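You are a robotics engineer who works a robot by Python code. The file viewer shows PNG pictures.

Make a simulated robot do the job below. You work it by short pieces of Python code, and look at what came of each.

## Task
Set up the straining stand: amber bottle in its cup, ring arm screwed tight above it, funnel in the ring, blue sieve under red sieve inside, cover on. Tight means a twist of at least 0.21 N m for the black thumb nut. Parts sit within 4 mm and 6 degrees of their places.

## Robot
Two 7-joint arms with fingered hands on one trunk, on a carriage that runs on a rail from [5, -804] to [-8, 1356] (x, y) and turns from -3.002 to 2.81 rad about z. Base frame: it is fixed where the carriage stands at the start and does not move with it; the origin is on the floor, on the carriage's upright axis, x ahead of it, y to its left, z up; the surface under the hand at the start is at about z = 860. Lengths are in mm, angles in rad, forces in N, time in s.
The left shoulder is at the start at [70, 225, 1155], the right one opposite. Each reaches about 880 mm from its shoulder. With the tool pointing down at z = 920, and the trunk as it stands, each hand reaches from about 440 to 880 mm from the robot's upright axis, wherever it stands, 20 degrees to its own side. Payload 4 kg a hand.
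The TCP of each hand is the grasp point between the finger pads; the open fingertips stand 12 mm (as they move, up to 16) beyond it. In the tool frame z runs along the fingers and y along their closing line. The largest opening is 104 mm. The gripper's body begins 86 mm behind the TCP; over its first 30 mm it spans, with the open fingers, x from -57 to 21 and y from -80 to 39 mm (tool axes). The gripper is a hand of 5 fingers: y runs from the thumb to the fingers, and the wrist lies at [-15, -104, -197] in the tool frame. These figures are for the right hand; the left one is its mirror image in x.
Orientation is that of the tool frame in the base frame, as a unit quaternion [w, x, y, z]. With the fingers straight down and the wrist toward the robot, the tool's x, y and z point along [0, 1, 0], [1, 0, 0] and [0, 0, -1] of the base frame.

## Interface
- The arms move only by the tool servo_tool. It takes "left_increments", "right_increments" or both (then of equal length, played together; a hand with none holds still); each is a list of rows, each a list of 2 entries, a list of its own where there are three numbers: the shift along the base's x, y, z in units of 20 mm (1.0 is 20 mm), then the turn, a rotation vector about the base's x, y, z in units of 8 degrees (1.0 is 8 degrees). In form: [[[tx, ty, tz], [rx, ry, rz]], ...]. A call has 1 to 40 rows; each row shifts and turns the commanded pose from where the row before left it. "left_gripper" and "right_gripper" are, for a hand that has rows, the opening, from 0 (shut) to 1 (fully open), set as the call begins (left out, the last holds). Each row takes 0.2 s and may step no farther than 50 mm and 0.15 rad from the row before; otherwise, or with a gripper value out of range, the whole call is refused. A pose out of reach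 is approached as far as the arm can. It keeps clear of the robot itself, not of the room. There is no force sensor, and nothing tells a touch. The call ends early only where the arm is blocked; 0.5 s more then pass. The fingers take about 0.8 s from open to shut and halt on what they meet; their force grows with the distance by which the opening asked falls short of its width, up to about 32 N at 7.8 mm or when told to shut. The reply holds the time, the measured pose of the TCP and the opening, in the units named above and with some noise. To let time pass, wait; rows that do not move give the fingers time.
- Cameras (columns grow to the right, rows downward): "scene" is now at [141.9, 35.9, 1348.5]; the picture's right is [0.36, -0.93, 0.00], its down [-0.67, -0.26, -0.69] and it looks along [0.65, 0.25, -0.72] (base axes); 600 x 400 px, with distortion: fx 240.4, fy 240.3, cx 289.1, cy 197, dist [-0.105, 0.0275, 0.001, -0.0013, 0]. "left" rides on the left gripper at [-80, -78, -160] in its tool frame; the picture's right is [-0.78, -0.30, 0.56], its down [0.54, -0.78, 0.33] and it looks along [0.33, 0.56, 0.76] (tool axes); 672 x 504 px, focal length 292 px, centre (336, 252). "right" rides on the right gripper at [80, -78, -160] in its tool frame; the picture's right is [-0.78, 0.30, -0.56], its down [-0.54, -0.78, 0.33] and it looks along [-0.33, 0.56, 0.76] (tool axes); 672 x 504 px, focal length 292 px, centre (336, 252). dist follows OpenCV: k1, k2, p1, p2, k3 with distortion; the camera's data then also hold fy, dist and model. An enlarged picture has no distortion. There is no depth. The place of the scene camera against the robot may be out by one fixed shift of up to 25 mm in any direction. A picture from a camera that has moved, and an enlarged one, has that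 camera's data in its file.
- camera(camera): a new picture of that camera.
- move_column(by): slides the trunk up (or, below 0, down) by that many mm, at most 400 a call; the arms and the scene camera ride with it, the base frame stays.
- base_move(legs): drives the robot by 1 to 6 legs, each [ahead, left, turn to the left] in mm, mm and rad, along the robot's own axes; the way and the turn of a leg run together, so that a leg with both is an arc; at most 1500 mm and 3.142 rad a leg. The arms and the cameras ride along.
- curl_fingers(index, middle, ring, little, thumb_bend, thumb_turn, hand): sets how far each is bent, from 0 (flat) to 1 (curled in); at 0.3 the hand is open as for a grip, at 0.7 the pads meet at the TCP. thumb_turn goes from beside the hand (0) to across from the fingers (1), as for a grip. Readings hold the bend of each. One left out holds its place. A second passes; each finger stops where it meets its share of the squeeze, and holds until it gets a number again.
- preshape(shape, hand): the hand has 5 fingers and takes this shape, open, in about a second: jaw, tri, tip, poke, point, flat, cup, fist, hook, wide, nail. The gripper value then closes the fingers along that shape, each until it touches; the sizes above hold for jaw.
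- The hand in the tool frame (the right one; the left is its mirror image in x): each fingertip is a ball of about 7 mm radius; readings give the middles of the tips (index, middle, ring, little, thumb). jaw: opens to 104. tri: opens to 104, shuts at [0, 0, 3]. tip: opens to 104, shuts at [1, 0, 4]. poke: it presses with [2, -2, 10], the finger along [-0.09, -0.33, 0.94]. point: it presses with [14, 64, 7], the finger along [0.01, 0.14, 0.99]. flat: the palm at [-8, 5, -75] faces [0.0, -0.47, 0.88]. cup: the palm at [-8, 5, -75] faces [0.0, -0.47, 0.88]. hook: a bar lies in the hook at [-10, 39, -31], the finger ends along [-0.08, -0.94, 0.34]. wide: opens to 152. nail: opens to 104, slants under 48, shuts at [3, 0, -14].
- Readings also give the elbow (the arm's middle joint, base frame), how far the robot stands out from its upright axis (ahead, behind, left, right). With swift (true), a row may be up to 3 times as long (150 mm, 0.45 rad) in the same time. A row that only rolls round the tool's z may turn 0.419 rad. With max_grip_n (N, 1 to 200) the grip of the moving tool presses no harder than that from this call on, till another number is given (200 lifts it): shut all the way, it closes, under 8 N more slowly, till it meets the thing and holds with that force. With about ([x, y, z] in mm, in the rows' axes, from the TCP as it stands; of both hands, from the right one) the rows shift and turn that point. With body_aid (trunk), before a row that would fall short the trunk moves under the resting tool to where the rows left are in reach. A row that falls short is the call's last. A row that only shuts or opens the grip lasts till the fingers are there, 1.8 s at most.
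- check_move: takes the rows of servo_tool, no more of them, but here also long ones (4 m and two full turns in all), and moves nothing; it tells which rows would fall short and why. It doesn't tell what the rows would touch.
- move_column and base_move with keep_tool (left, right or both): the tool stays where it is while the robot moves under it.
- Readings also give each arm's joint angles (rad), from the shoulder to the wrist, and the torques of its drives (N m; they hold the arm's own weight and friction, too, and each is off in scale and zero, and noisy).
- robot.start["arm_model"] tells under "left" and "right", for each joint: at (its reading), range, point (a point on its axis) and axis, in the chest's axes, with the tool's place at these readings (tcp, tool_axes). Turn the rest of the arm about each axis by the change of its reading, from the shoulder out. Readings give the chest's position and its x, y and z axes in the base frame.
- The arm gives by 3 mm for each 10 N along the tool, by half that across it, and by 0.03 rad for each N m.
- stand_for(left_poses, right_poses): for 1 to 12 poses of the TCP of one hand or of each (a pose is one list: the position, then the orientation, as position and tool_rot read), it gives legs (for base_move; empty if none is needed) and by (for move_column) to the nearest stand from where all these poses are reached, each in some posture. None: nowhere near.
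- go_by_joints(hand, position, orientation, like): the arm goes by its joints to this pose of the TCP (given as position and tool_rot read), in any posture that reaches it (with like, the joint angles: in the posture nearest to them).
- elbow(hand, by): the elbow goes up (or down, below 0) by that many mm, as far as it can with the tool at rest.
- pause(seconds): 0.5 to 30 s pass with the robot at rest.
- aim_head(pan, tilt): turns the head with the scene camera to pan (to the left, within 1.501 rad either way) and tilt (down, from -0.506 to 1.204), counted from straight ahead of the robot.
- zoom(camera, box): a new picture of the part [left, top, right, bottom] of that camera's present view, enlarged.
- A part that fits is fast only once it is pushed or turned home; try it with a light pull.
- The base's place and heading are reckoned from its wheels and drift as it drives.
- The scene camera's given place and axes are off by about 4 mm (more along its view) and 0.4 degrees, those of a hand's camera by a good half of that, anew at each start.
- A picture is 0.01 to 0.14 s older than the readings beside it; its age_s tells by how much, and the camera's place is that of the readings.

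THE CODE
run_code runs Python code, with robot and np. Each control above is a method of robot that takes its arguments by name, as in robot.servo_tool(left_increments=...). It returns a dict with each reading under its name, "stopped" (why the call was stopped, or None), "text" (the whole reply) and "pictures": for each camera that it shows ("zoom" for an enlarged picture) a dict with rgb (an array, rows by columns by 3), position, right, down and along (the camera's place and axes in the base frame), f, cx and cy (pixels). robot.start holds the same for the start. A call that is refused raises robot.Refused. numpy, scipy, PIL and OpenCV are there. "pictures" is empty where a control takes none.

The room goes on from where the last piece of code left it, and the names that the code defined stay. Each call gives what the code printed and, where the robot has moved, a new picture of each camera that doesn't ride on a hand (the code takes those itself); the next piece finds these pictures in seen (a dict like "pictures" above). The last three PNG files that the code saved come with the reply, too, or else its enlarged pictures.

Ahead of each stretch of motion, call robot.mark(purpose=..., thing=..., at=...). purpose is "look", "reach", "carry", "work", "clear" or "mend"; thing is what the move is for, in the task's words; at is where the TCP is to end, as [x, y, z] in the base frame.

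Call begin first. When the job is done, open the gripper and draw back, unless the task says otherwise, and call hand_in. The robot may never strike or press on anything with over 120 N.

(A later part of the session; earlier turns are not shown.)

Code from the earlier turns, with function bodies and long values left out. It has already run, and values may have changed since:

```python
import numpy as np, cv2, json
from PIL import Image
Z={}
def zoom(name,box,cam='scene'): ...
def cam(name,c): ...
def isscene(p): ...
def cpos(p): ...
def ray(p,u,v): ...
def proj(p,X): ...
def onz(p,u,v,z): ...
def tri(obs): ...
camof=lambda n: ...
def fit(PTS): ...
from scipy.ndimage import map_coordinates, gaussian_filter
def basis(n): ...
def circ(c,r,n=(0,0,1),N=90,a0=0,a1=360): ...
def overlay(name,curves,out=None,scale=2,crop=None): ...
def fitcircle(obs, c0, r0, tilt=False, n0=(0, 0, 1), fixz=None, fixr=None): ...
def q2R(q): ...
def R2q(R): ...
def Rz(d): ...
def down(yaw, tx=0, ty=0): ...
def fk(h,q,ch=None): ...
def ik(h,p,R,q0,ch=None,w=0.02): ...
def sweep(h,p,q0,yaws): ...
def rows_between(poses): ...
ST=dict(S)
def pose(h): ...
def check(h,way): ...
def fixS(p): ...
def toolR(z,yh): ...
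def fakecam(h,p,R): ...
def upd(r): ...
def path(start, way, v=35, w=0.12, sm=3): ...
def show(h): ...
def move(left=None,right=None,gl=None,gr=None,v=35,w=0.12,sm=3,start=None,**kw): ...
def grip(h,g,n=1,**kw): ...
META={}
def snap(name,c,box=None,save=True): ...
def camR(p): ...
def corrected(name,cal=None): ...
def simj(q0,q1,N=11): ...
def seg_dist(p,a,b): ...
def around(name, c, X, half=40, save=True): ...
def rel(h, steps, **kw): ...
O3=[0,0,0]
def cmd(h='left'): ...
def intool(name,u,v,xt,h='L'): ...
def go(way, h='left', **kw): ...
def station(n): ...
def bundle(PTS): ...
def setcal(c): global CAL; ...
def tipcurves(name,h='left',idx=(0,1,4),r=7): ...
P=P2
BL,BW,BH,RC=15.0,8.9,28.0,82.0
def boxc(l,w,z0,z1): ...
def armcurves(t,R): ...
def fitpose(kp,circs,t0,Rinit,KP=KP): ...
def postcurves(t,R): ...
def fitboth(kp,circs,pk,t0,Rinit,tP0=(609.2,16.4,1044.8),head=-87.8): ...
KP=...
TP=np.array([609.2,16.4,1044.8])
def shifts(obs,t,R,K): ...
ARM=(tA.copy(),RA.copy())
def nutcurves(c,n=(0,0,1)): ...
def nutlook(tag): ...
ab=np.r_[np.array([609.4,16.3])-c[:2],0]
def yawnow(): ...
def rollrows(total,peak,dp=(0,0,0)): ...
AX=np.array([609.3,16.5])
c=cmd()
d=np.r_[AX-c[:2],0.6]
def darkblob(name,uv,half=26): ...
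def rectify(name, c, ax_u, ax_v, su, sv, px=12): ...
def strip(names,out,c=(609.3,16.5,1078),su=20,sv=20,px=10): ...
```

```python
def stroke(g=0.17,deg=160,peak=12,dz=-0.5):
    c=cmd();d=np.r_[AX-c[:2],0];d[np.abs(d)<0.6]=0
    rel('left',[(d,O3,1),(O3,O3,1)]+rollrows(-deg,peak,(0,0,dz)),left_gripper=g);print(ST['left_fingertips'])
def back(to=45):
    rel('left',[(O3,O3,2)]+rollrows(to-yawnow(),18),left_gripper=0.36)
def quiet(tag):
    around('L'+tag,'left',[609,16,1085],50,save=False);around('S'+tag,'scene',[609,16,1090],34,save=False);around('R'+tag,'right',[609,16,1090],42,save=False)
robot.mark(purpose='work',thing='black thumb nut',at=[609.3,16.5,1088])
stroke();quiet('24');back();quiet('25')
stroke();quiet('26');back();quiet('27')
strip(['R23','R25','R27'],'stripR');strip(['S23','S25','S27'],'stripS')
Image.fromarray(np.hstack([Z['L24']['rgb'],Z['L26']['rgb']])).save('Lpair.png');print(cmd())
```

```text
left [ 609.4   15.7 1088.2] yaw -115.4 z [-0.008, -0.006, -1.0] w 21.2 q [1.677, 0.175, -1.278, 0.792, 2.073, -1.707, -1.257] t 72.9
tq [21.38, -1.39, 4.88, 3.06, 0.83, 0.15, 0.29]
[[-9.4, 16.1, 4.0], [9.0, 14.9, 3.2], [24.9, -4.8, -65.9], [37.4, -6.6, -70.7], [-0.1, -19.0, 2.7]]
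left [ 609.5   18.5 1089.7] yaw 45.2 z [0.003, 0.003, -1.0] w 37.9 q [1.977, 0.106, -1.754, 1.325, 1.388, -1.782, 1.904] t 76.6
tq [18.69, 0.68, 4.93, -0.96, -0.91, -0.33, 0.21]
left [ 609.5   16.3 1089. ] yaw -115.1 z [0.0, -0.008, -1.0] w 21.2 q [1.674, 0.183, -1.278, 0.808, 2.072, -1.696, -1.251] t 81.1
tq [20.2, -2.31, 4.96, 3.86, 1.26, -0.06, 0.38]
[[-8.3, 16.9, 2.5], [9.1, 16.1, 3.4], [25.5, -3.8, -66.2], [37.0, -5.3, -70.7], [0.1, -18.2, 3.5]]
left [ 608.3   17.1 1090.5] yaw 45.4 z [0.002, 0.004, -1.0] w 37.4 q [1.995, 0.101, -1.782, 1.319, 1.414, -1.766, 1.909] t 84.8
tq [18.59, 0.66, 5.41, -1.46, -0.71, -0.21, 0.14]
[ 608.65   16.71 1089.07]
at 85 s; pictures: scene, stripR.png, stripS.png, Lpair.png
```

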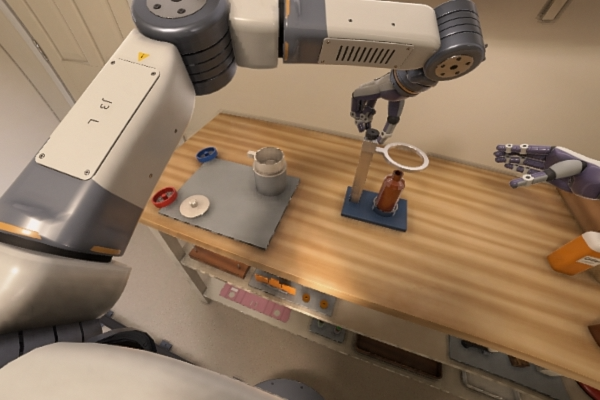

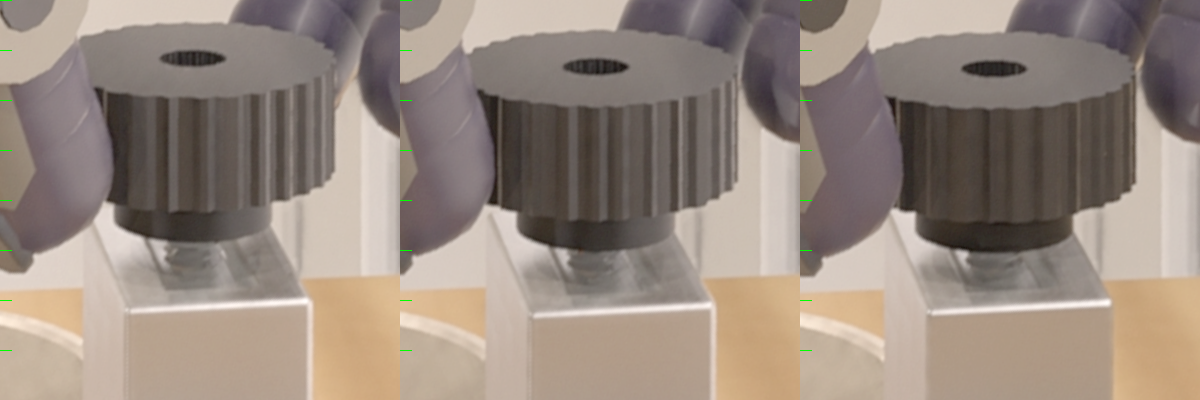

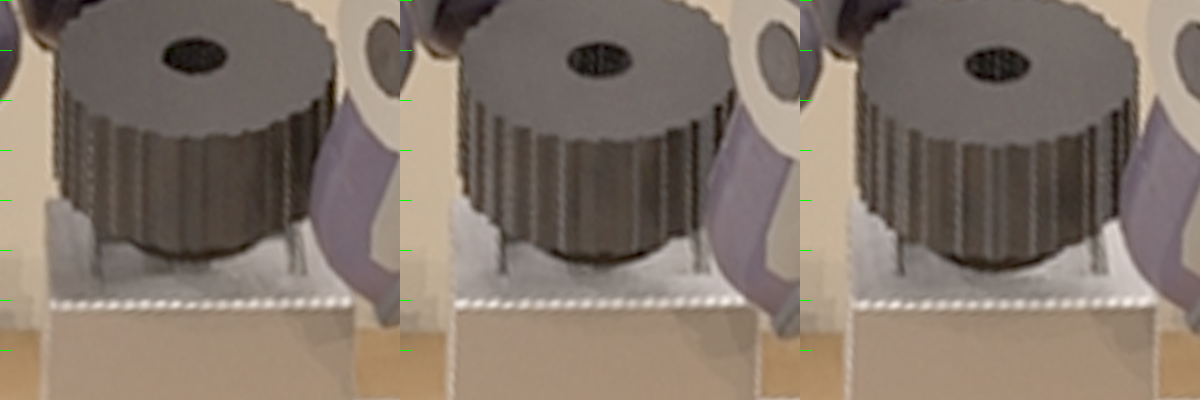

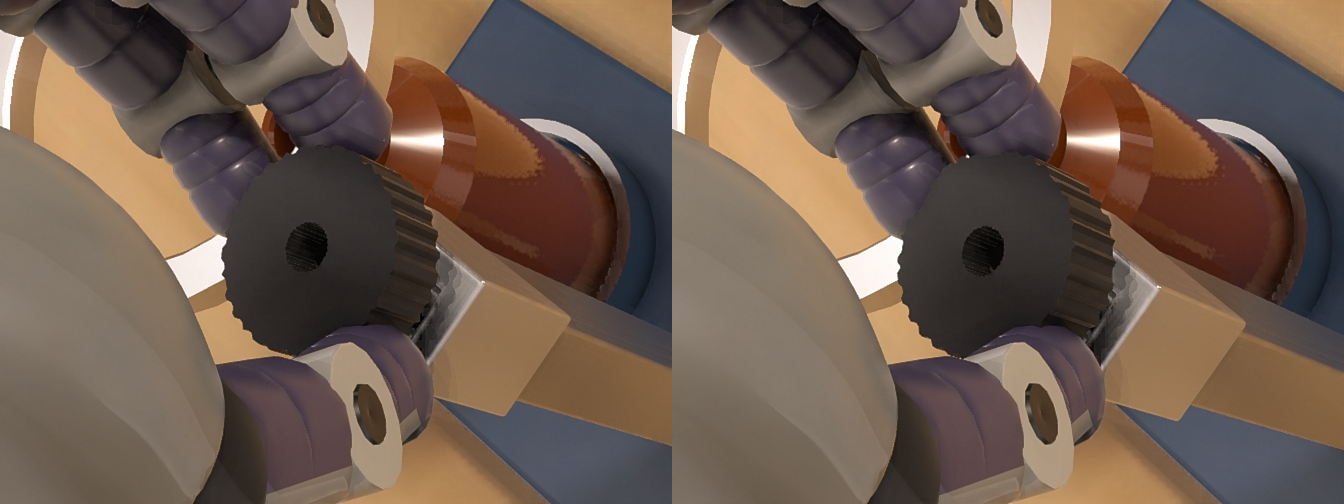

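```python
def gap(name):
    # nut's top over the block's top, from the hole and the block's near edge in the right camera
    c=(609.3,16.5,1078);d=np.array(c)-Z[name]['position'];el=-d[2]/np.hypot(d[0],d[1]);d[2]=0;d/=np.linalg.norm(d)
    g=rectify(name,c,[d[1],-d[0],0],[0,0,-1],20,20,10).astype(float).mean(2)
    col=gaussian_filter(g[:,180:215].mean(1),1.0)
    hv=30+np.argmin(gaussian_filter(col,4)[30:115]);w=np.clip(np.median(col[hv-20:hv+20])-col[hv-14:hv+15],0,None);hv=hv-14+(w*np.arange(29)).sum()/w.sum()
    ev=285+np.argmax(gaussian_filter(g[:,215:235].mean(1),1.0)[285:330])
    return (ev-hv)/10
print([round(gap(n),2) for n in('R23','R25','R27')])
for t in('28','29','30'):
    stroke(deg=163,peak=15,dz=-0.7);back(47);quiet(t);print('height',round(gap('R'+t),2))
strip(['R28','R29','R30'],'stripR');strip(['S28','S29','S30'],'stripS');print(cmd())
```

```text
[np.float64(24.69), np.float64(24.34), np.float64(23.85)]
left [ 608.8   17.9 1089.1] yaw -117.7 z [-0.002, -0.01, -1.0] w 20.5 q [1.682, 0.161, -1.288, 0.759, 2.087, -1.728, -1.307] t 88.8
tq [21.08, -2.88, 4.39, 2.46, 0.77, 0.34, 0.19]
[[-9.0, 16.1, 3.5], [9.1, 16.1, 2.6], [25.7, -3.9, -65.1], [36.9, -5.3, -69.9], [-1.7, -18.2, 3.9]]
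left [ 609.1   17.7 1088.6] yaw 47.1 z [0.002, -0.001, -1.0] w 38.1 q [2.014, 0.086, -1.813, 1.302, 1.449, -1.754, 1.93] t 92.6
tq [19.1, 0.49, 4.82, -1.13, -0.85, -0.37, 0.27]
height 23.47
left [ 608.9   18.3 1088.4] yaw -115.8 z [-0.005, -0.003, -1.0] w 21.2 q [1.691, 0.18, -1.328, 0.791, 2.117, -1.693, -1.278] t 96.0
tq [22.13, -2.48, 5.18, 1.86, 0.66, 1.8, -0.06]
[[-9.3, 15.8, 2.8], [8.7, 17.2, 3.6], [24.7, -4.4, -64.9], [36.7, -7.0, -69.4], [-0.7, -17.7, 3.3]]
left [ 608.5   17.6 1087.7] yaw 46.9 z [-0.001, -0.002, -1.0] w 36.3 q [2.032, 0.084, -1.841, 1.307, 1.475, -1.735, 1.934] t 99.8
tq [18.63, 0.5, 5.13, -0.44, -0.84, -0.11, 0.29]
height 22.95
left [ 608.7   18.5 1087.1] yaw -116.2 z [-0.008, -0.008, -1.0] w 19.2 q [1.693, 0.176, -1.325, 0.784, 2.119, -1.698, -1.285] t 103.7
tq [20.93, -2.74, 5.13, 2.35, 1.02, 0.49, 0.1]
[[-7.3, 16.2, 3.7], [8.5, 17.3, 4.6], [24.5, -4.3, -66.0], [37.7, -4.6, -69.4], [0.1, -19.1, 3.7]]
left [ 609.9   16.3 1085.6] yaw 46.9 z [-0.004, 0.001, -1.0] w 38.4 q [2.042, 0.077, -1.864, 1.306, 1.494, -1.717, 1.936] t 107.4
tq [18.31, 0.89, 4.85, -1.7, -0.87, -0.25, 0.22]
height 22.53
[ 608.69   15.98 1086.34]
at 107 s; pictures: scene, stripR.png, stripS.png
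```

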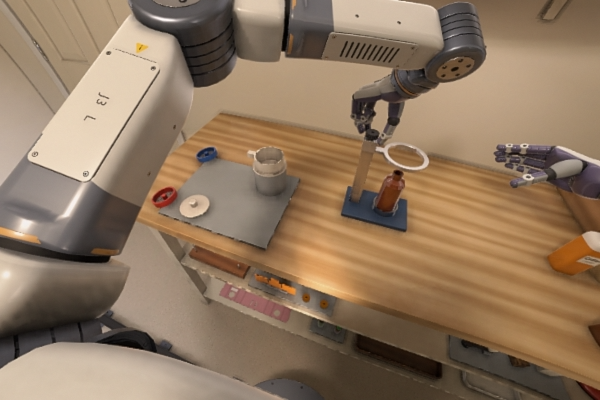

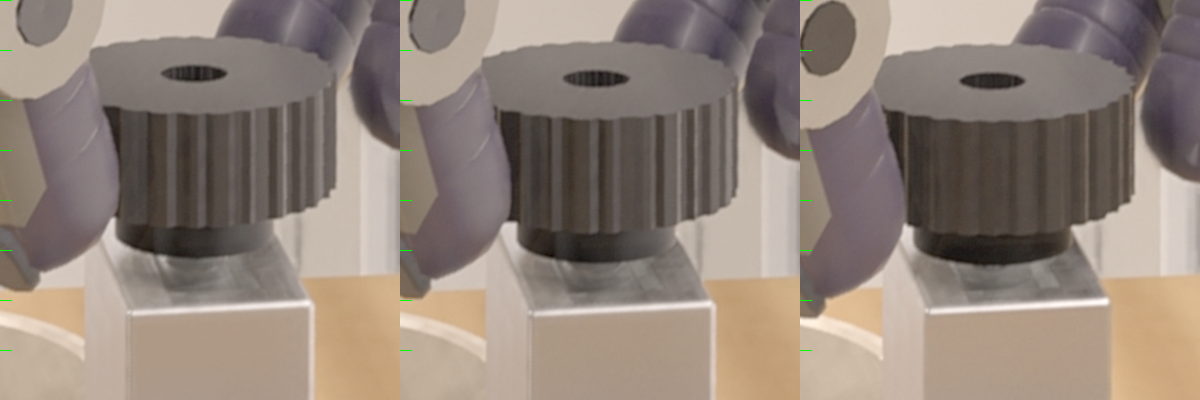

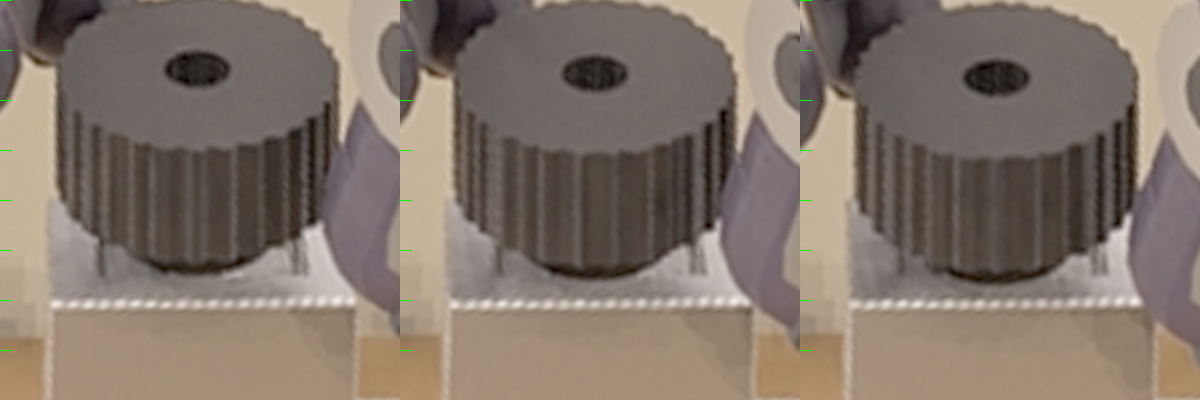

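```python
for t in('31','32'):
    stroke(deg=163,peak=15,dz=0);back(47);quiet(t);print('height',round(gap('R'+t),2))
strip(['R30','R31','R32'],'stripR');strip(['S30','S31','S32'],'stripS');print(cmd())
```

```text
left [ 610.    16.7 1086.5] yaw -115.9 z [-0.004, -0.007, -1.0] w 20.6 q [1.682, 0.178, -1.321, 0.791, 2.107, -1.689, -1.285] t 111.2
tq [22.66, -2.2, 5.45, 1.85, 0.99, 1.0, 0.17]
[[-8.5, 17.4, 3.0], [8.6, 16.1, 2.3], [25.1, -5.2, -64.5], [37.3, -5.4, -70.4], [-1.3, -17.9, 3.7]]
left [ 609.9   15.7 1086.1] yaw 46.9 z [0.003, 0.001, -1.0] w 37.4 q [2.068, 0.068, -1.897, 1.306, 1.525, -1.691, 1.939] t 115.1
tq [18.69, 1.64, 4.94, -1.65, -0.95, -0.21, 0.15]
height 22.17
left [ 609.5   17.5 1087.5] yaw -116.2 z [-0.002, -0.008, -1.0] w 20.7 q [1.696, 0.18, -1.353, 0.789, 2.138, -1.682, -1.292] t 119.0
tq [22.56, -2.15, 5.41, 1.46, 0.68, 1.45, 0.07]
[[-8.6, 15.9, 3.7], [9.1, 16.9, 4.0], [24.3, -4.5, -65.1], [37.3, -5.6, -71.5], [-2.2, -20.4, 2.3]]
left [ 609.7   15.6 1085.6] yaw 47.3 z [0.007, -0.003, -1.0] w 38.1 q [2.079, 0.065, -1.916, 1.307, 1.538, -1.677, 1.948] t 122.7
tq [18.08, 1.42, 4.96, -2.19, -0.8, -0.27, 0.19]
height 21.72
[ 609.61   16.04 1086.23]
at 123 s; pictures: scene, stripR.png, stripS.png
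```

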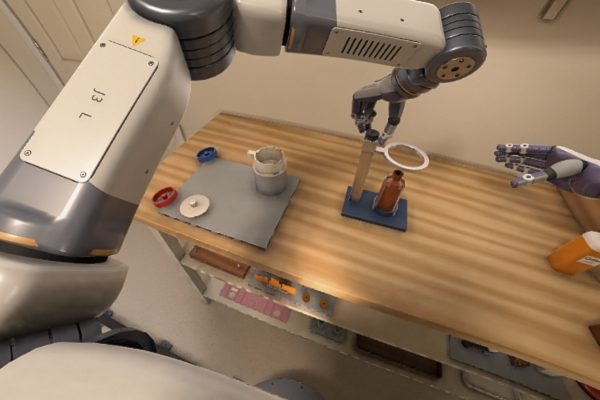

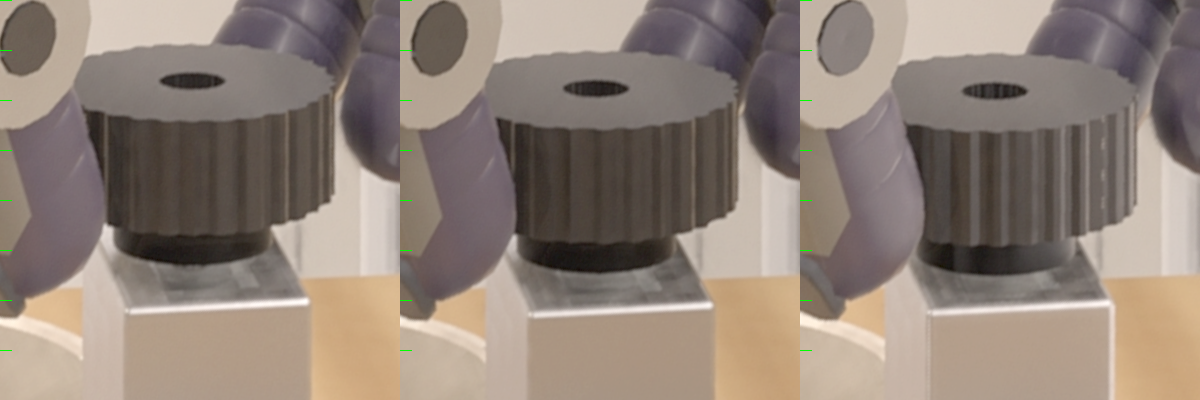

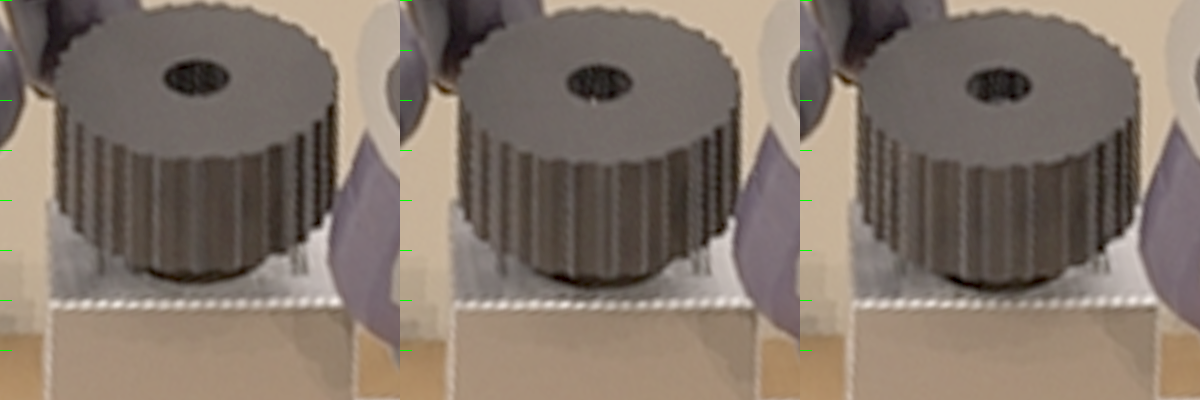

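```python
def tipstate():
    f=np.array(ST['left_fingertips']);return round(f[4,0],1),round((f[0,0]+f[1,0])/2,1),round(f[0,1]-f[1,1],1)
def knurl(tag):
    # angle of the knurl's teeth in the left camera, in the tool's frame, and the stand's place in the scene camera
    around('L'+tag,'left',[609,16,1085],50,save=False);around('S'+tag,'scene',[611,-20,960],100,save=False)
rel('left',[([0,0.3,0.6],O3,1),(O3,O3,1)]+rollrows(-82,12),left_gripper=0.15);print(tipstate());knurl('33')
if abs(tipstate()[0])<3:
    rel('left',rollrows(-81,12));print(tipstate());knurl('34')
    Image.fromarray(np.hstack([Z['L33']['rgb'],Z['L34']['rgb']])).save('Lpair.png')
else: Image.fromarray(Z['L33']['rgb']).save('Lpair.png')
```

```text
left [ 609.5   17.3 1086.7] yaw -35.0 z [0.003, -0.001, -1.0] w 19.8 q [1.948, 0.466, -1.717, 1.557, 1.585, -1.031, 0.545] t 125.7
tq [17.72, -0.41, 7.14, -1.34, -0.51, 0.94, 0.19]
(np.float64(-1.0), np.float64(-0.7), np.float64(0.1))
left [ 609.9   17.6 1086.8] yaw -115.9 z [-0.007, -0.003, -1.0] w 20.1 q [1.712, 0.185, -1.388, 0.791, 2.169, -1.67, -1.292] t 127.7
tq [21.72, -1.94, 6.11, 2.42, 1.23, 0.71, 0.25]
(np.float64(-1.0), np.float64(-0.7), np.float64(0.1))
at 128 s; pictures: scene, Lpair.png
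```

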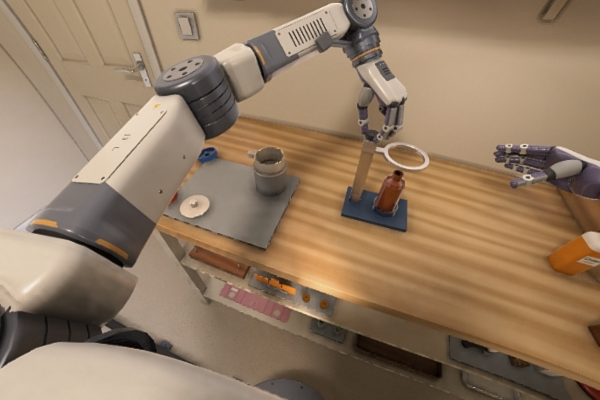

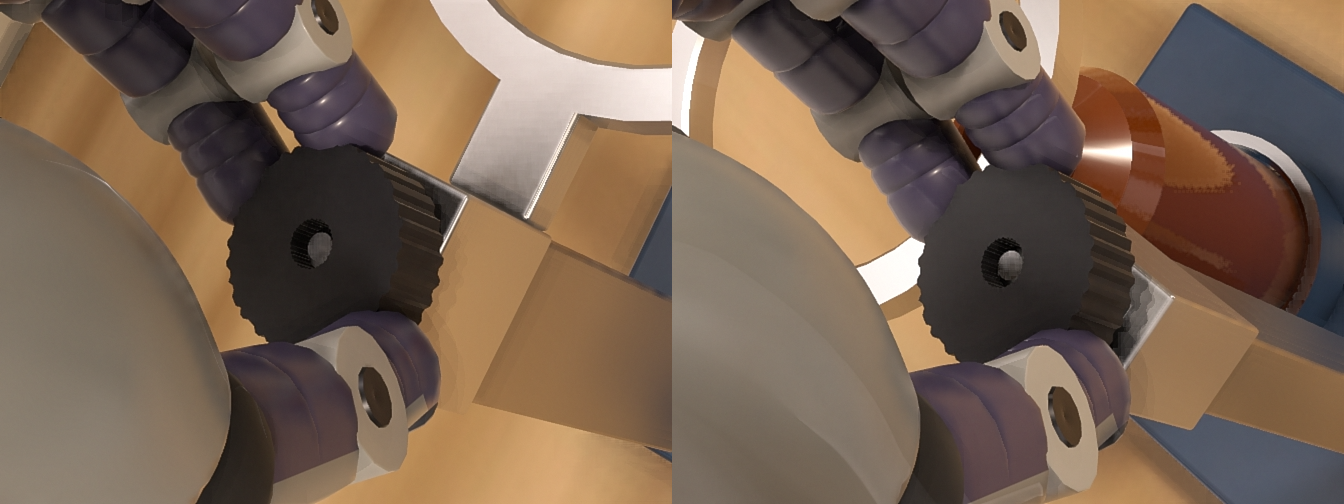

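```python
back(47);quiet('35');print('height',round(gap('R35'),2))
rel('left',[([0,0,0.3],O3,1),(O3,O3,1)]+rollrows(-55,12),left_gripper=0.15);print(tipstate());knurl('36');tags=['36']
for t in('37','38'):
    ts=tipstate()
    if abs(ts[0]-ts[1])<2.5:
        rel('left',rollrows(-54,12));print(tipstate());knurl(t);tags.append(t)
Image.fromarray(np.hstack([Z['L'+t]['rgb'][:,100:520] for t in tags])).save('Lpair.png');strip(['R32','R35'],'stripR')
```

```text
left [ 608.9   16.5 1086.7] yaw 46.8 z [0.001, -0.003, -1.0] w 39.3 q [2.103, 0.059, -1.953, 1.309, 1.573, -1.648, 1.941] t 131.4
tq [17.74, 1.12, 4.84, -2.23, -0.85, -0.16, 0.23]
height 21.04
left [ 608.9   17.8 1086.7] yaw -8.0 z [0.0, 0.003, -1.0] w 21.6 q [2.066, 0.367, -1.854, 1.593, 1.449, -1.162, 1.147] t 134.0
tq [18.55, -0.63, 7.46, -2.81, -1.35, 0.9, 0.32]
(np.float64(-1.5), np.float64(0.2), np.float64(1.4))
left [ 609.4   18.2 1086.3] yaw -61.5 z [0.001, -0.006, -1.0] w 21.4 q [1.841, 0.473, -1.606, 1.4, 1.89, -1.056, -0.157] t 135.7
tq [20.59, -2.54, 8.9, 0.76, 0.49, 1.65, 0.07]
(np.float64(-5.4), np.float64(0.6), np.float64(2.7))
at 136 s; pictures: scene, Lpair.png, stripR.png
```

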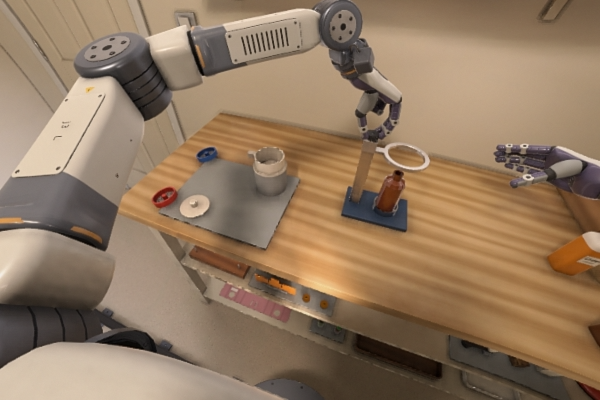

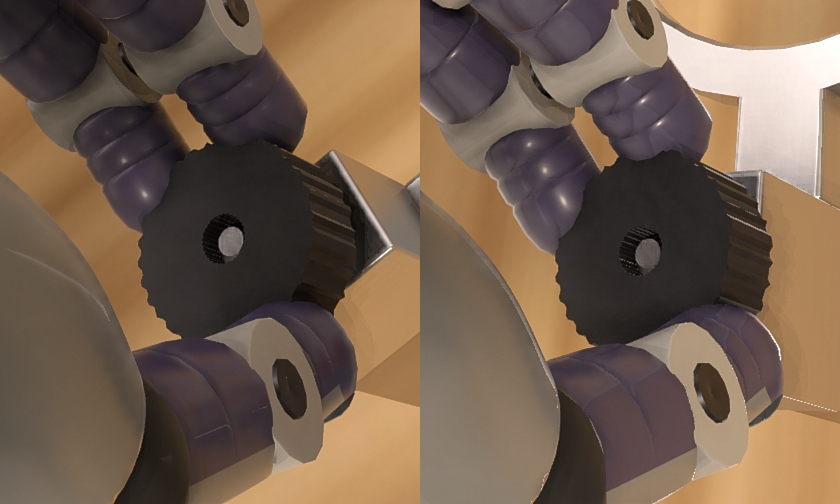

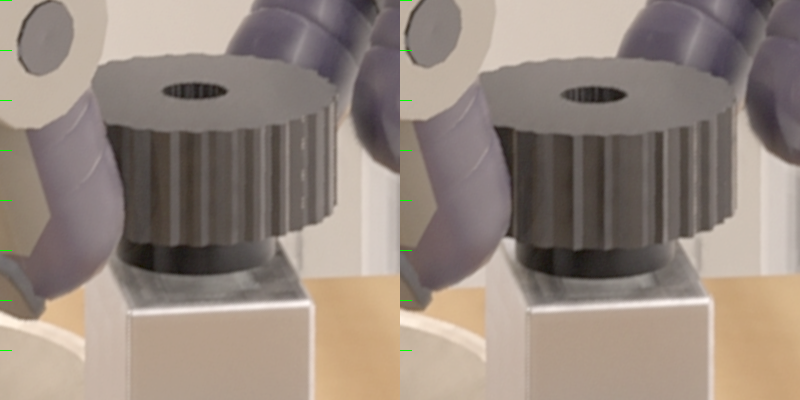

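```python
def standshift(a,b):
    out=[]
    for X in (P['bNL'],P['bNR'],P['bFR']):
        A=rectify(a,X,[0,-1,0],[-1,0,0],16,16,4).astype(np.float32).mean(2);B=rectify(b,X,[0,-1,0],[-1,0,0],16,16,4).astype(np.float32).mean(2)
        s,_=cv2.phaseCorrelate(A,B,cv2.createHanningWindow(A.shape[::-1],cv2.CV_32F));out.append((round(-s[1]/4,1),round(-s[0]/4,1)))
    return out
print('stand corners moved',standshift('S33','S37'))
def topview(name):
    g=Z[name];X0=np.array([609.3,16.5,1089.]);im=rectify(name,X0,[0,-1,0],[-1,0,0],20,20,10)
    im=(255*(im/255.)**0.6).astype(np.uint8);return im
ycmd=46.8-55-54
tags=['37']
for t in('38','39'):
    rel('left',[(O3,O3,1),(O3,[0,0,-8],2)],left_gripper=0) if t=='38' else rel('left',[(O3,[0,0,-8],2)])
    ycmd-=8;print('lag %.2f'%(yawnow()-ycmd),tipstate(),ST['left_fingertips']);knurl(t);tags.append(t);print(standshift('S33','S'+t))
Image.fromarray(np.hstack([topview('L'+t) for t in tags])).save('top.png')
Image.fromarray(np.hstack([Z['L'+t]['rgb'][:,100:520] for t in tags])).save('Lpair.png')
```

```text
stand corners moved [(0.9, 0.4), (0.0, 0.1), (-0.8, 0.1)]
left [ 609.4   18.2 1086.3] yaw -69.5 z [0.001, -0.006, -1.0] w 20.4 q [1.801, 0.454, -1.552, 1.335, 1.957, -1.117, -0.347] t 136.7
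tq [20.2, -3.82, 9.1, 0.65, 0.63, 1.82, -0.03]
lag 0.71 (np.float64(-5.4), np.float64(1.0), np.float64(1.9)) [[-7.9, 17.8, 2.4], [9.9, 15.9, 2.9], [24.1, -3.5, -65.1], [37.4, -5.0, -70.8], [-5.4, -16.7, 2.2]]
[(-1.3, 0.2), (-0.5, 0.2), (1.2, 0.3)]
left [ 609.7   18.  1086.3] yaw -77.3 z [0.002, -0.004, -1.0] w 20.5 q [1.768, 0.428, -1.504, 1.267, 2.009, -1.19, -0.52] t 137.5
tq [20.51, -3.37, 8.94, 1.02, 1.02, 1.5, -0.1]
lag 0.94 (np.float64(-5.4), np.float64(1.0), np.float64(1.9)) [[-7.9, 17.8, 2.4], [9.9, 15.9, 2.9], [24.1, -3.5, -65.1], [37.4, -5.0, -70.8], [-5.4, -16.7, 2.2]]
[(0.8, 0.5), (-0.8, 0.5), (-0.0, 0.6)]
at 137 s; pictures: scene, top.png, Lpair.png
```

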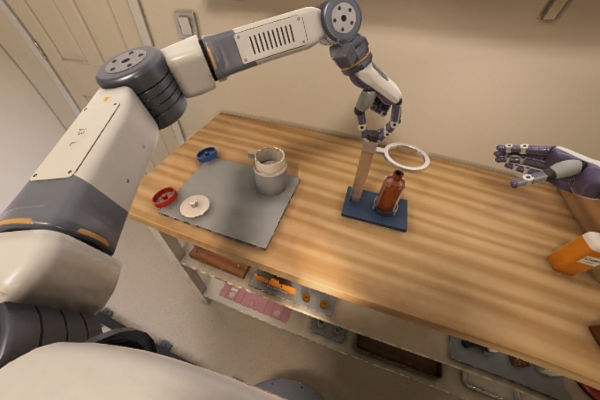

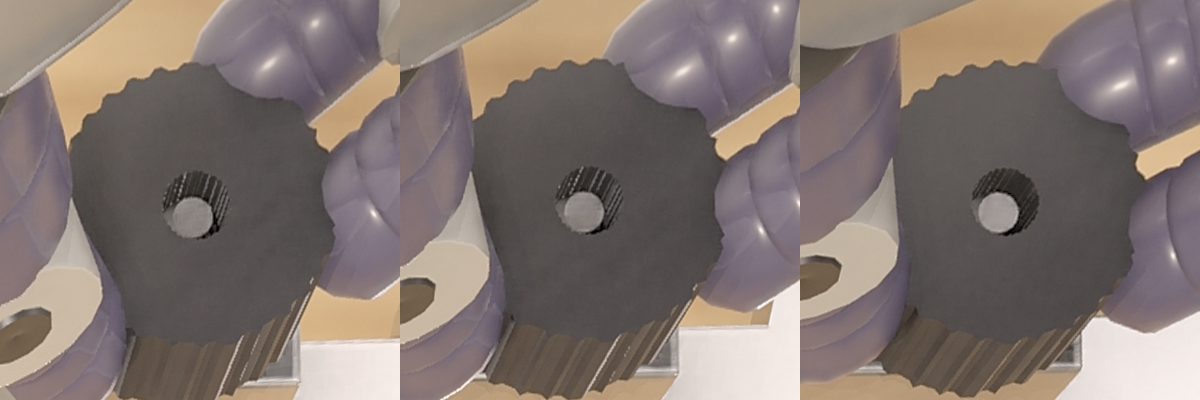

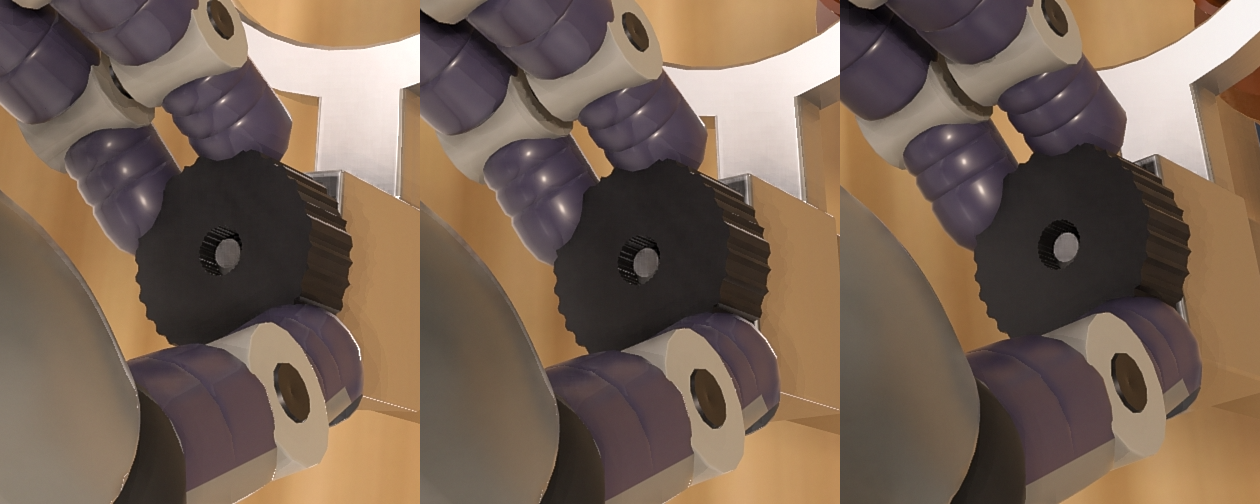

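```python
def phase(name):
    im=rectify(name,[609.3,16.5,1089.],[0,-1,0],[-1,0,0],20,20,10).astype(float)
    g=im.mean(2);sat=im[...,0]-im[...,2]
    yaw=np.degrees(np.arctan2(META[name]['L'][1][1,1],META[name]['L'][1][0,1]))
    # outline against the bright table, on the side away from the camera
    th=np.radians(yaw+np.linspace(62,112,201));pts=[]
    for a in th:
        r=np.linspace(11,17,121);u=200-10*r*np.sin(a);v=200-10*r*np.cos(a)
        s=map_coordinates(g,[v,u],order=1);thr=(s[:10].mean()+s[-10:].mean())/2;i=np.argmax(s>thr);pts.append(r[i])
    pts=np.array(pts);pts-=np.polyval(np.polyfit(th,pts,2),th)
    best=max(((abs((pts*np.exp(1j*N*th)).sum()),N) for N in range(24,37)))
    return best[1],round(np.degrees(np.angle((pts*np.exp(1j*30*(th-np.radians(20)))).sum()))/30%12,1)
tags=['39']
for t in('40','41'):
    rel('left',[(O3,[0,0,-8],2)])
    ycmd-=8;print('lag %.2f'%(yawnow()-ycmd),tipstate(),ST['left_fingertips']);knurl(t);tags.append(t);print(standshift('S33','S'+t))
print([(t,phase('L'+t)) for t in('37','38','39','40','41')])
Image.fromarray(np.hstack([topview('L'+t) for t in tags])).save('top.png')
Image.fromarray(np.hstack([Z['L'+t]['rgb'][:,100:520] for t in tags])).save('Lpair.png')
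```

```text
left [ 609.9   17.9 1086.3] yaw -85.4 z [0.002, -0.004, -1.0] w 20.5 q [1.74, 0.389, -1.461, 1.182, 2.059, -1.281, -0.695] t 138.3
tq [21.19, -2.73, 7.65, 2.13, 1.28, 0.81, -0.11]
lag 0.79 (np.float64(-4.5), np.float64(1.3), np.float64(2.9)) [[-7.9, 17.8, 2.4], [10.5, 14.9, 3.3], [24.1, -3.5, -65.1], [37.4, -5.0, -70.8], [-4.5, -16.6, 1.9]]
[(-1.7, 0.1), (0.2, 0.4), (-1.5, 0.2)]
left [ 609.6   17.3 1086.6] yaw -93.1 z [0.004, -0.008, -1.0] w 20.5 q [1.721, 0.351, -1.426, 1.101, 2.093, -1.368, -0.852] t 139.1
tq [20.56, -2.95, 7.7, 2.32, 1.35, 0.66, -0.13]
lag 1.11 (np.float64(-6.5), np.float64(1.3), np.float64(2.9)) [[-7.9, 17.8, 2.4], [10.5, 14.9, 3.3], [24.1, -3.5, -65.1], [37.4, -5.0, -70.8], [-6.5, -16.7, 2.1]]
[(-1.4, 0.1), (1.1, 0.3), (0.6, 0.5)]
[('37', (28, np.float64(9.7))), ('38', (29, np.float64(4.9))), ('39', (28, np.float64(5.1))), ('40', (30, np.float64(0.3))), ('41', (28, np.float64(6.3)))]
at 139 s; pictures: scene, top.png, Lpair.png
```

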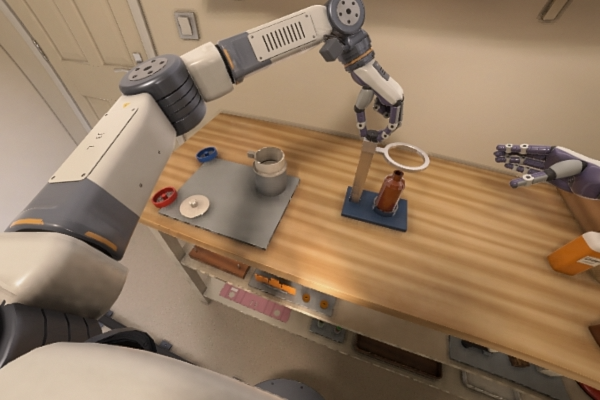

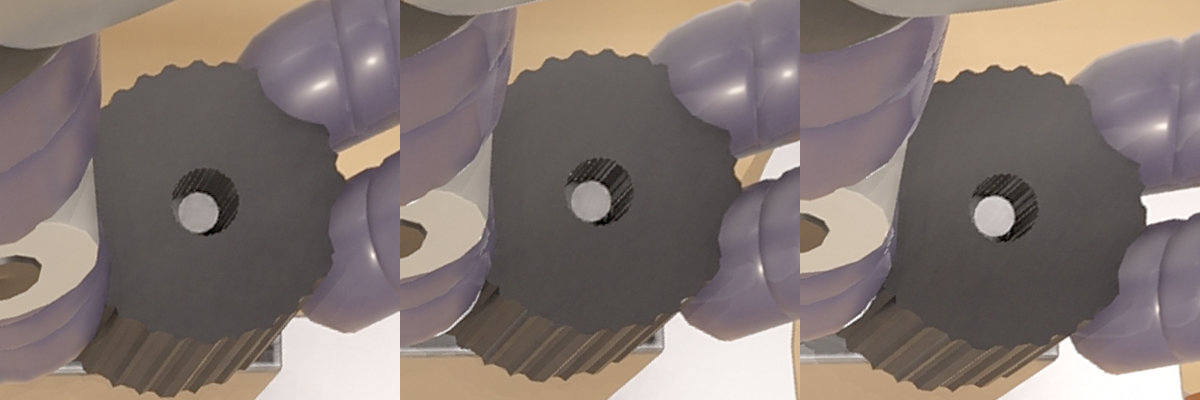

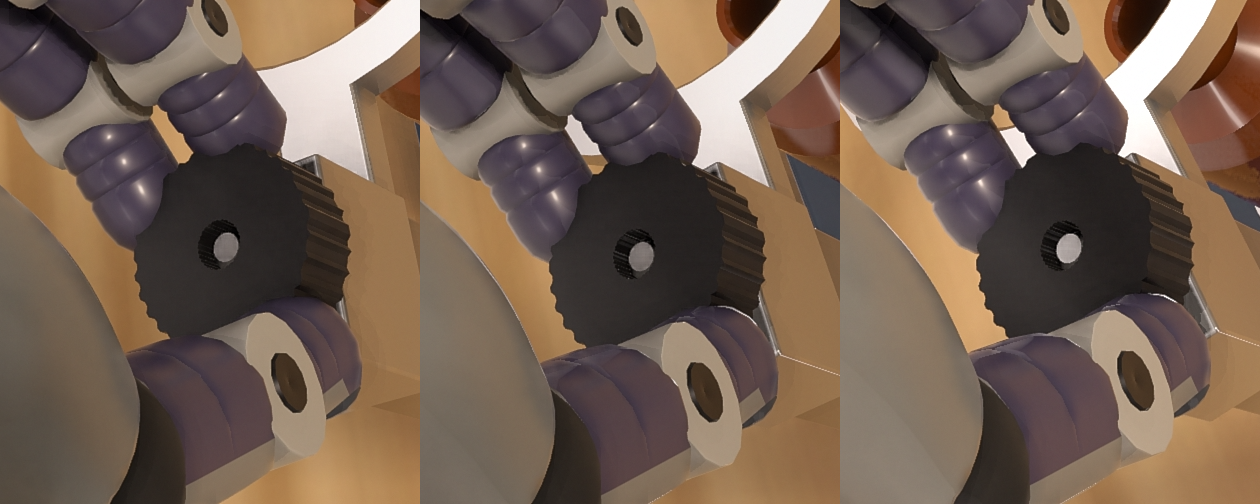

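```python
tags=['41']
for t in('42','43'):
    rel('left',[(O3,[0,0,-10],2)])
    ycmd-=10;print('lag %.2f'%(yawnow()-ycmd),tipstate(),ST['left_fingertips']);knurl(t);tags.append(t);print(standshift('S33','S'+t))
Image.fromarray(np.hstack([topview('L'+t) for t in tags])).save('top.png')
Image.fromarray(np.hstack([Z['L'+t]['rgb'][:,100:520] for t in tags])).save('Lpair.png')
```

```text
left [ 607.4   21.1 1086.6] yaw -103.8 z [0.003, -0.006, -1.0] w 18.6 q [1.714, 0.288, -1.408, 0.976, 2.145, -1.501, -1.059] t 140.0
tq [21.39, -5.58, 7.26, 2.39, 1.43, 2.6, 0.04]
lag 0.42 (np.float64(5.2), np.float64(0.0), np.float64(-14.4)) [[-6.6, 2.4, -2.3], [6.6, 16.8, 3.4], [24.1, -3.5, -65.1], [37.4, -5.0, -70.8], [5.2, -10.7, 0.4]]
[(3.0, 0.4), (-0.0, 0.0), (0.2, -0.6)]
left [ 606.5   14.3 1089.7] yaw -114.2 z [-0.001, -0.004, -1.0] w 0.4 q [1.712, 0.195, -1.384, 0.822, 2.162, -1.648, -1.253] t 141.2
tq [21.19, 0.26, 4.23, 0.95, 0.0, 0.6, 0.13]
lag -0.04 (np.float64(-1.9), np.float64(-0.4), np.float64(-6.1)) [[-10.0, 5.9, 5.0], [9.2, 12.0, 4.2], [24.9, -7.5, -55.7], [36.1, -8.3, -62.5], [-1.9, -2.3, 2.0]]
[(0.0, 1.4), (0.0, -0.1), (-0.1, -3.4)]
at 141 s; pictures: scene, top.png, Lpair.png
```

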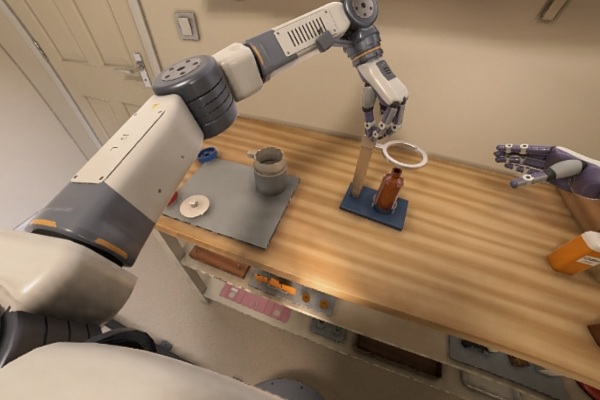

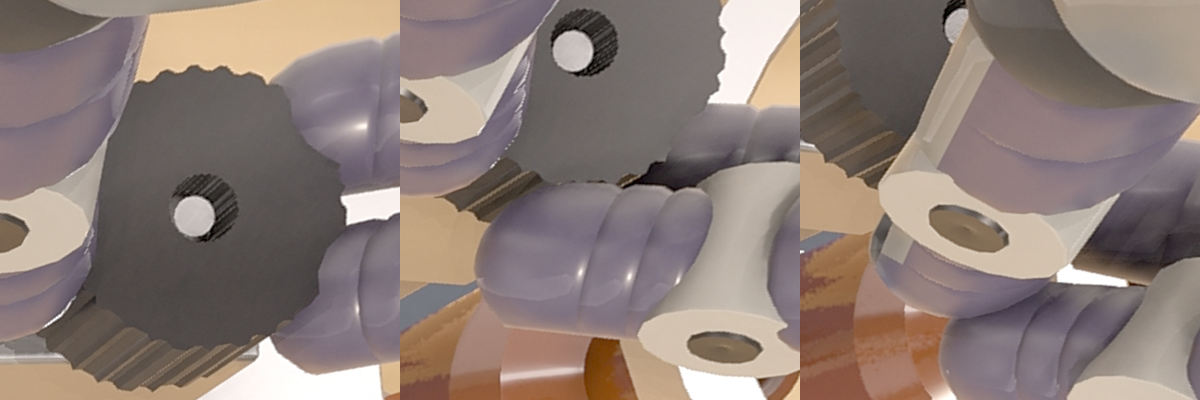

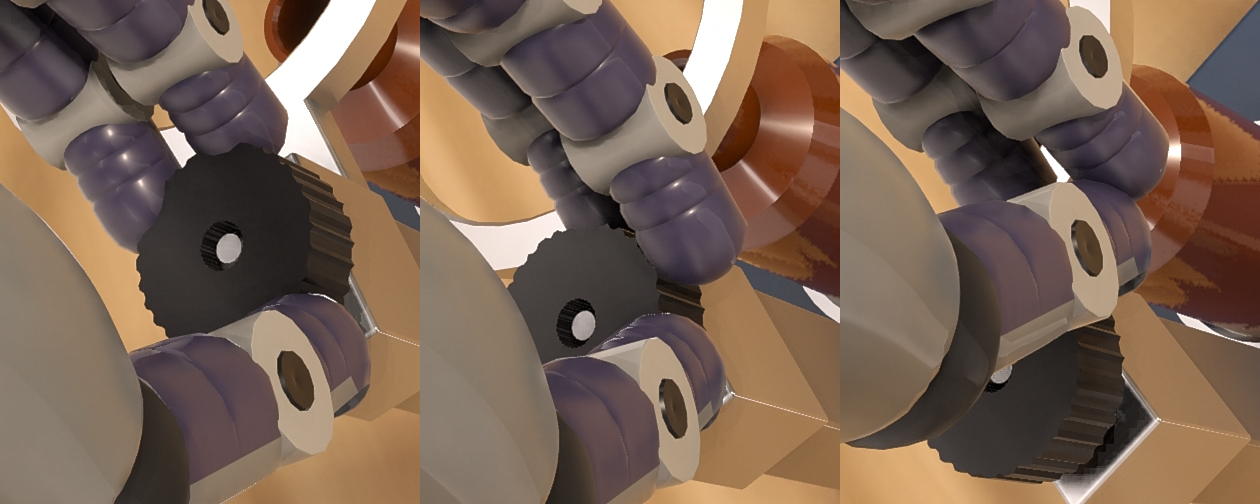

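```python
around('S44','scene',[611,-30,980],70);around('R44','right',[611,0,1050],70);around('L44','left',[611,10,1000],130);
```

```text
at 141 s; pictures: S44.png, R44.png, L44.png
```

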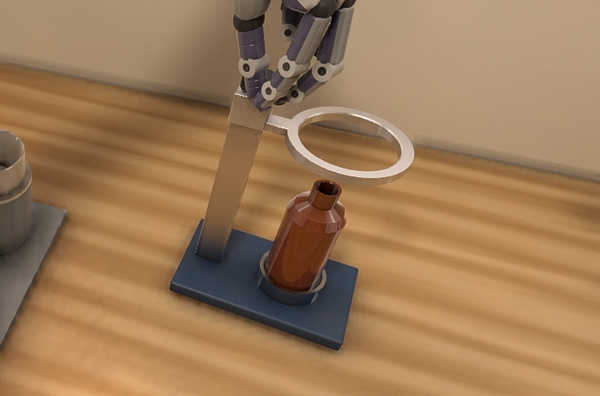

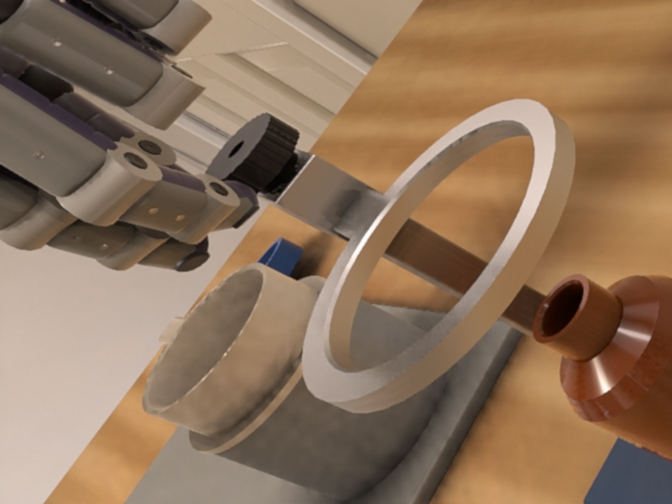

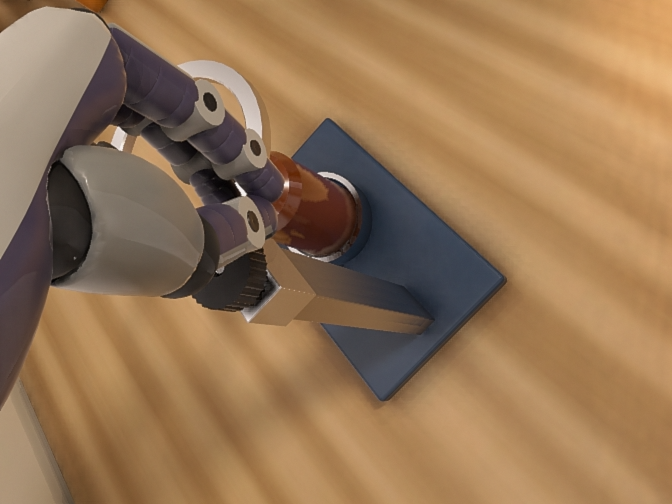

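```python
SK={k:P[k]-TP for k in('bNL','bFL','bNR','bFR')}
for k in KP: SK[k]=ARM[1]@np.array(KP[k])+ARM[0]-TP
SK['nut']=np.array([609.3,16.5,1089.2])-TP
SK['bottle']=np.array([612.5,-64,1001.3])-TP
kp=[('bNL','S44',171,284),('bFL','S44',201,220),('bNR','S44',340,344),('bFR','S44',358,269),('bNR','L44',328,119),('bNL','L44',506,279),('bFL','L44',385,401),('nut','R44',236,148),('Ct','R44',315,155),('Dt','R44',277,201),('At','L44',281,288),('Bt','L44',248,322),('Ab','L44',315,293),('Bb','L44',285,325)]
cs=[(ARM[1]@[RC,0,8]+ARM[0]-TP,49.3,'S44',[(335,106),(414,152),(287,135),(380,120)]),(ARM[1]@[RC,0,8]+ARM[0]-TP,49.3,'R44',[(304,345),(520,99),(440,145)])]
tS,RS=fitpose(kp,cs,TP,np.eye(3),SK)
for k in('bNL','bFL','bNR','bFR','nut','bottle'): print(k,RS@SK[k]+tS)
print(tri([('S44',327,187),('R44',563,308)]))
p,R=pose('left');print(p+np.array(ST['left_fingertips'])@R.T,cmd())
```

```text
t [ 626.96   19.46 1044.98] heading -8.61 up [0.003, 0.001, 1.0] res [-0.8 -1.6  0.6 -0.2  0.   1.5 -0.2  1.8  4.1 -3.2  0.6  0.1 -1.5 -0.6 -0.2  1.2  0.3 -1.1  0.2  0.  -1.1 -2.8  0.  -0.3  2.6  0.1  3.3  1.  -0.
 -0.2 -0.   2.5 -7.4  3.5  3.1]
bNL [575.91  48.96 876.34]
bFL [681.98  37.25 875.56]
bNR [ 556.38 -116.84  875.84]
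bFR [ 662.64 -129.12  875.99]
nut [ 627.23   19.6  1089.38]
bottle [ 618.04  -60.59 1001.62]
(array([ 619.49,  -61.43, 1001.09]), array([0.57, 0.57]))
[[ 594.96   13.01 1084.71]
 [ 609.96   -0.44 1085.55]
 [ 632.33   11.13 1145.39]
 [ 642.88    7.29 1152.2 ]
 [ 605.71   17.17 1087.69]] [ 609.53   16.47 1086.99]
at 141 s; pictures: scene
```

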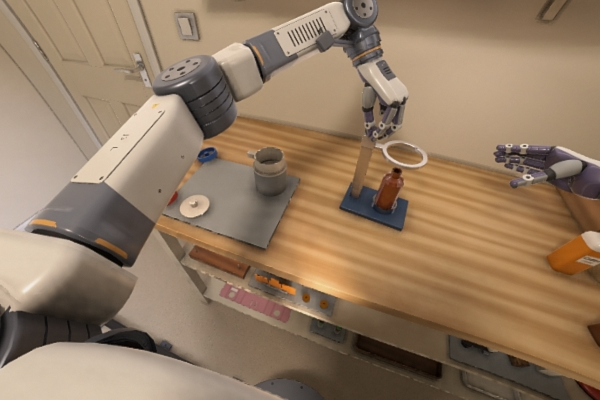

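```python
robot.mark(purpose='mend',thing='black thumb nut',at=[627.2,19.6,1087])
rel('left',[([-7,-1,2],O3,2),([0,0,6],O3,1)])
go([([603,16,1106],down(-110),12),([627.2,19.6,1108],down(-25),14),([627.2,19.6,1100],down(-20),10)],gl=0.40,w=0.145,sm=2)
print(cmd())
around('L45','left',[627,19.6,1085],60);around('S45','scene',[622,-15,1060],34);around('R45','right',[627,10,1070],42);
```

```text
left [ 601.4   17.2 1094.8] yaw -114.0 z [-0.003, 0.003, -1.0] w 0.4 q [1.719, 0.209, -1.377, 0.855, 2.161, -1.649, -1.223] t 142.4
tq [21.05, -0.27, 5.03, 1.58, 0.65, 0.36, 0.23]
left [ 626.4   19.1 1101.4] yaw -20.1 z [0.004, -0.002, -1.0] w 40.5 q [2.047, 0.394, -1.829, 1.503, 1.553, -1.063, 0.824] t 145.6
[ 627.87   20.03 1100.78]
at 146 s; pictures: scene, L45.png, S45.png, R45.png
```

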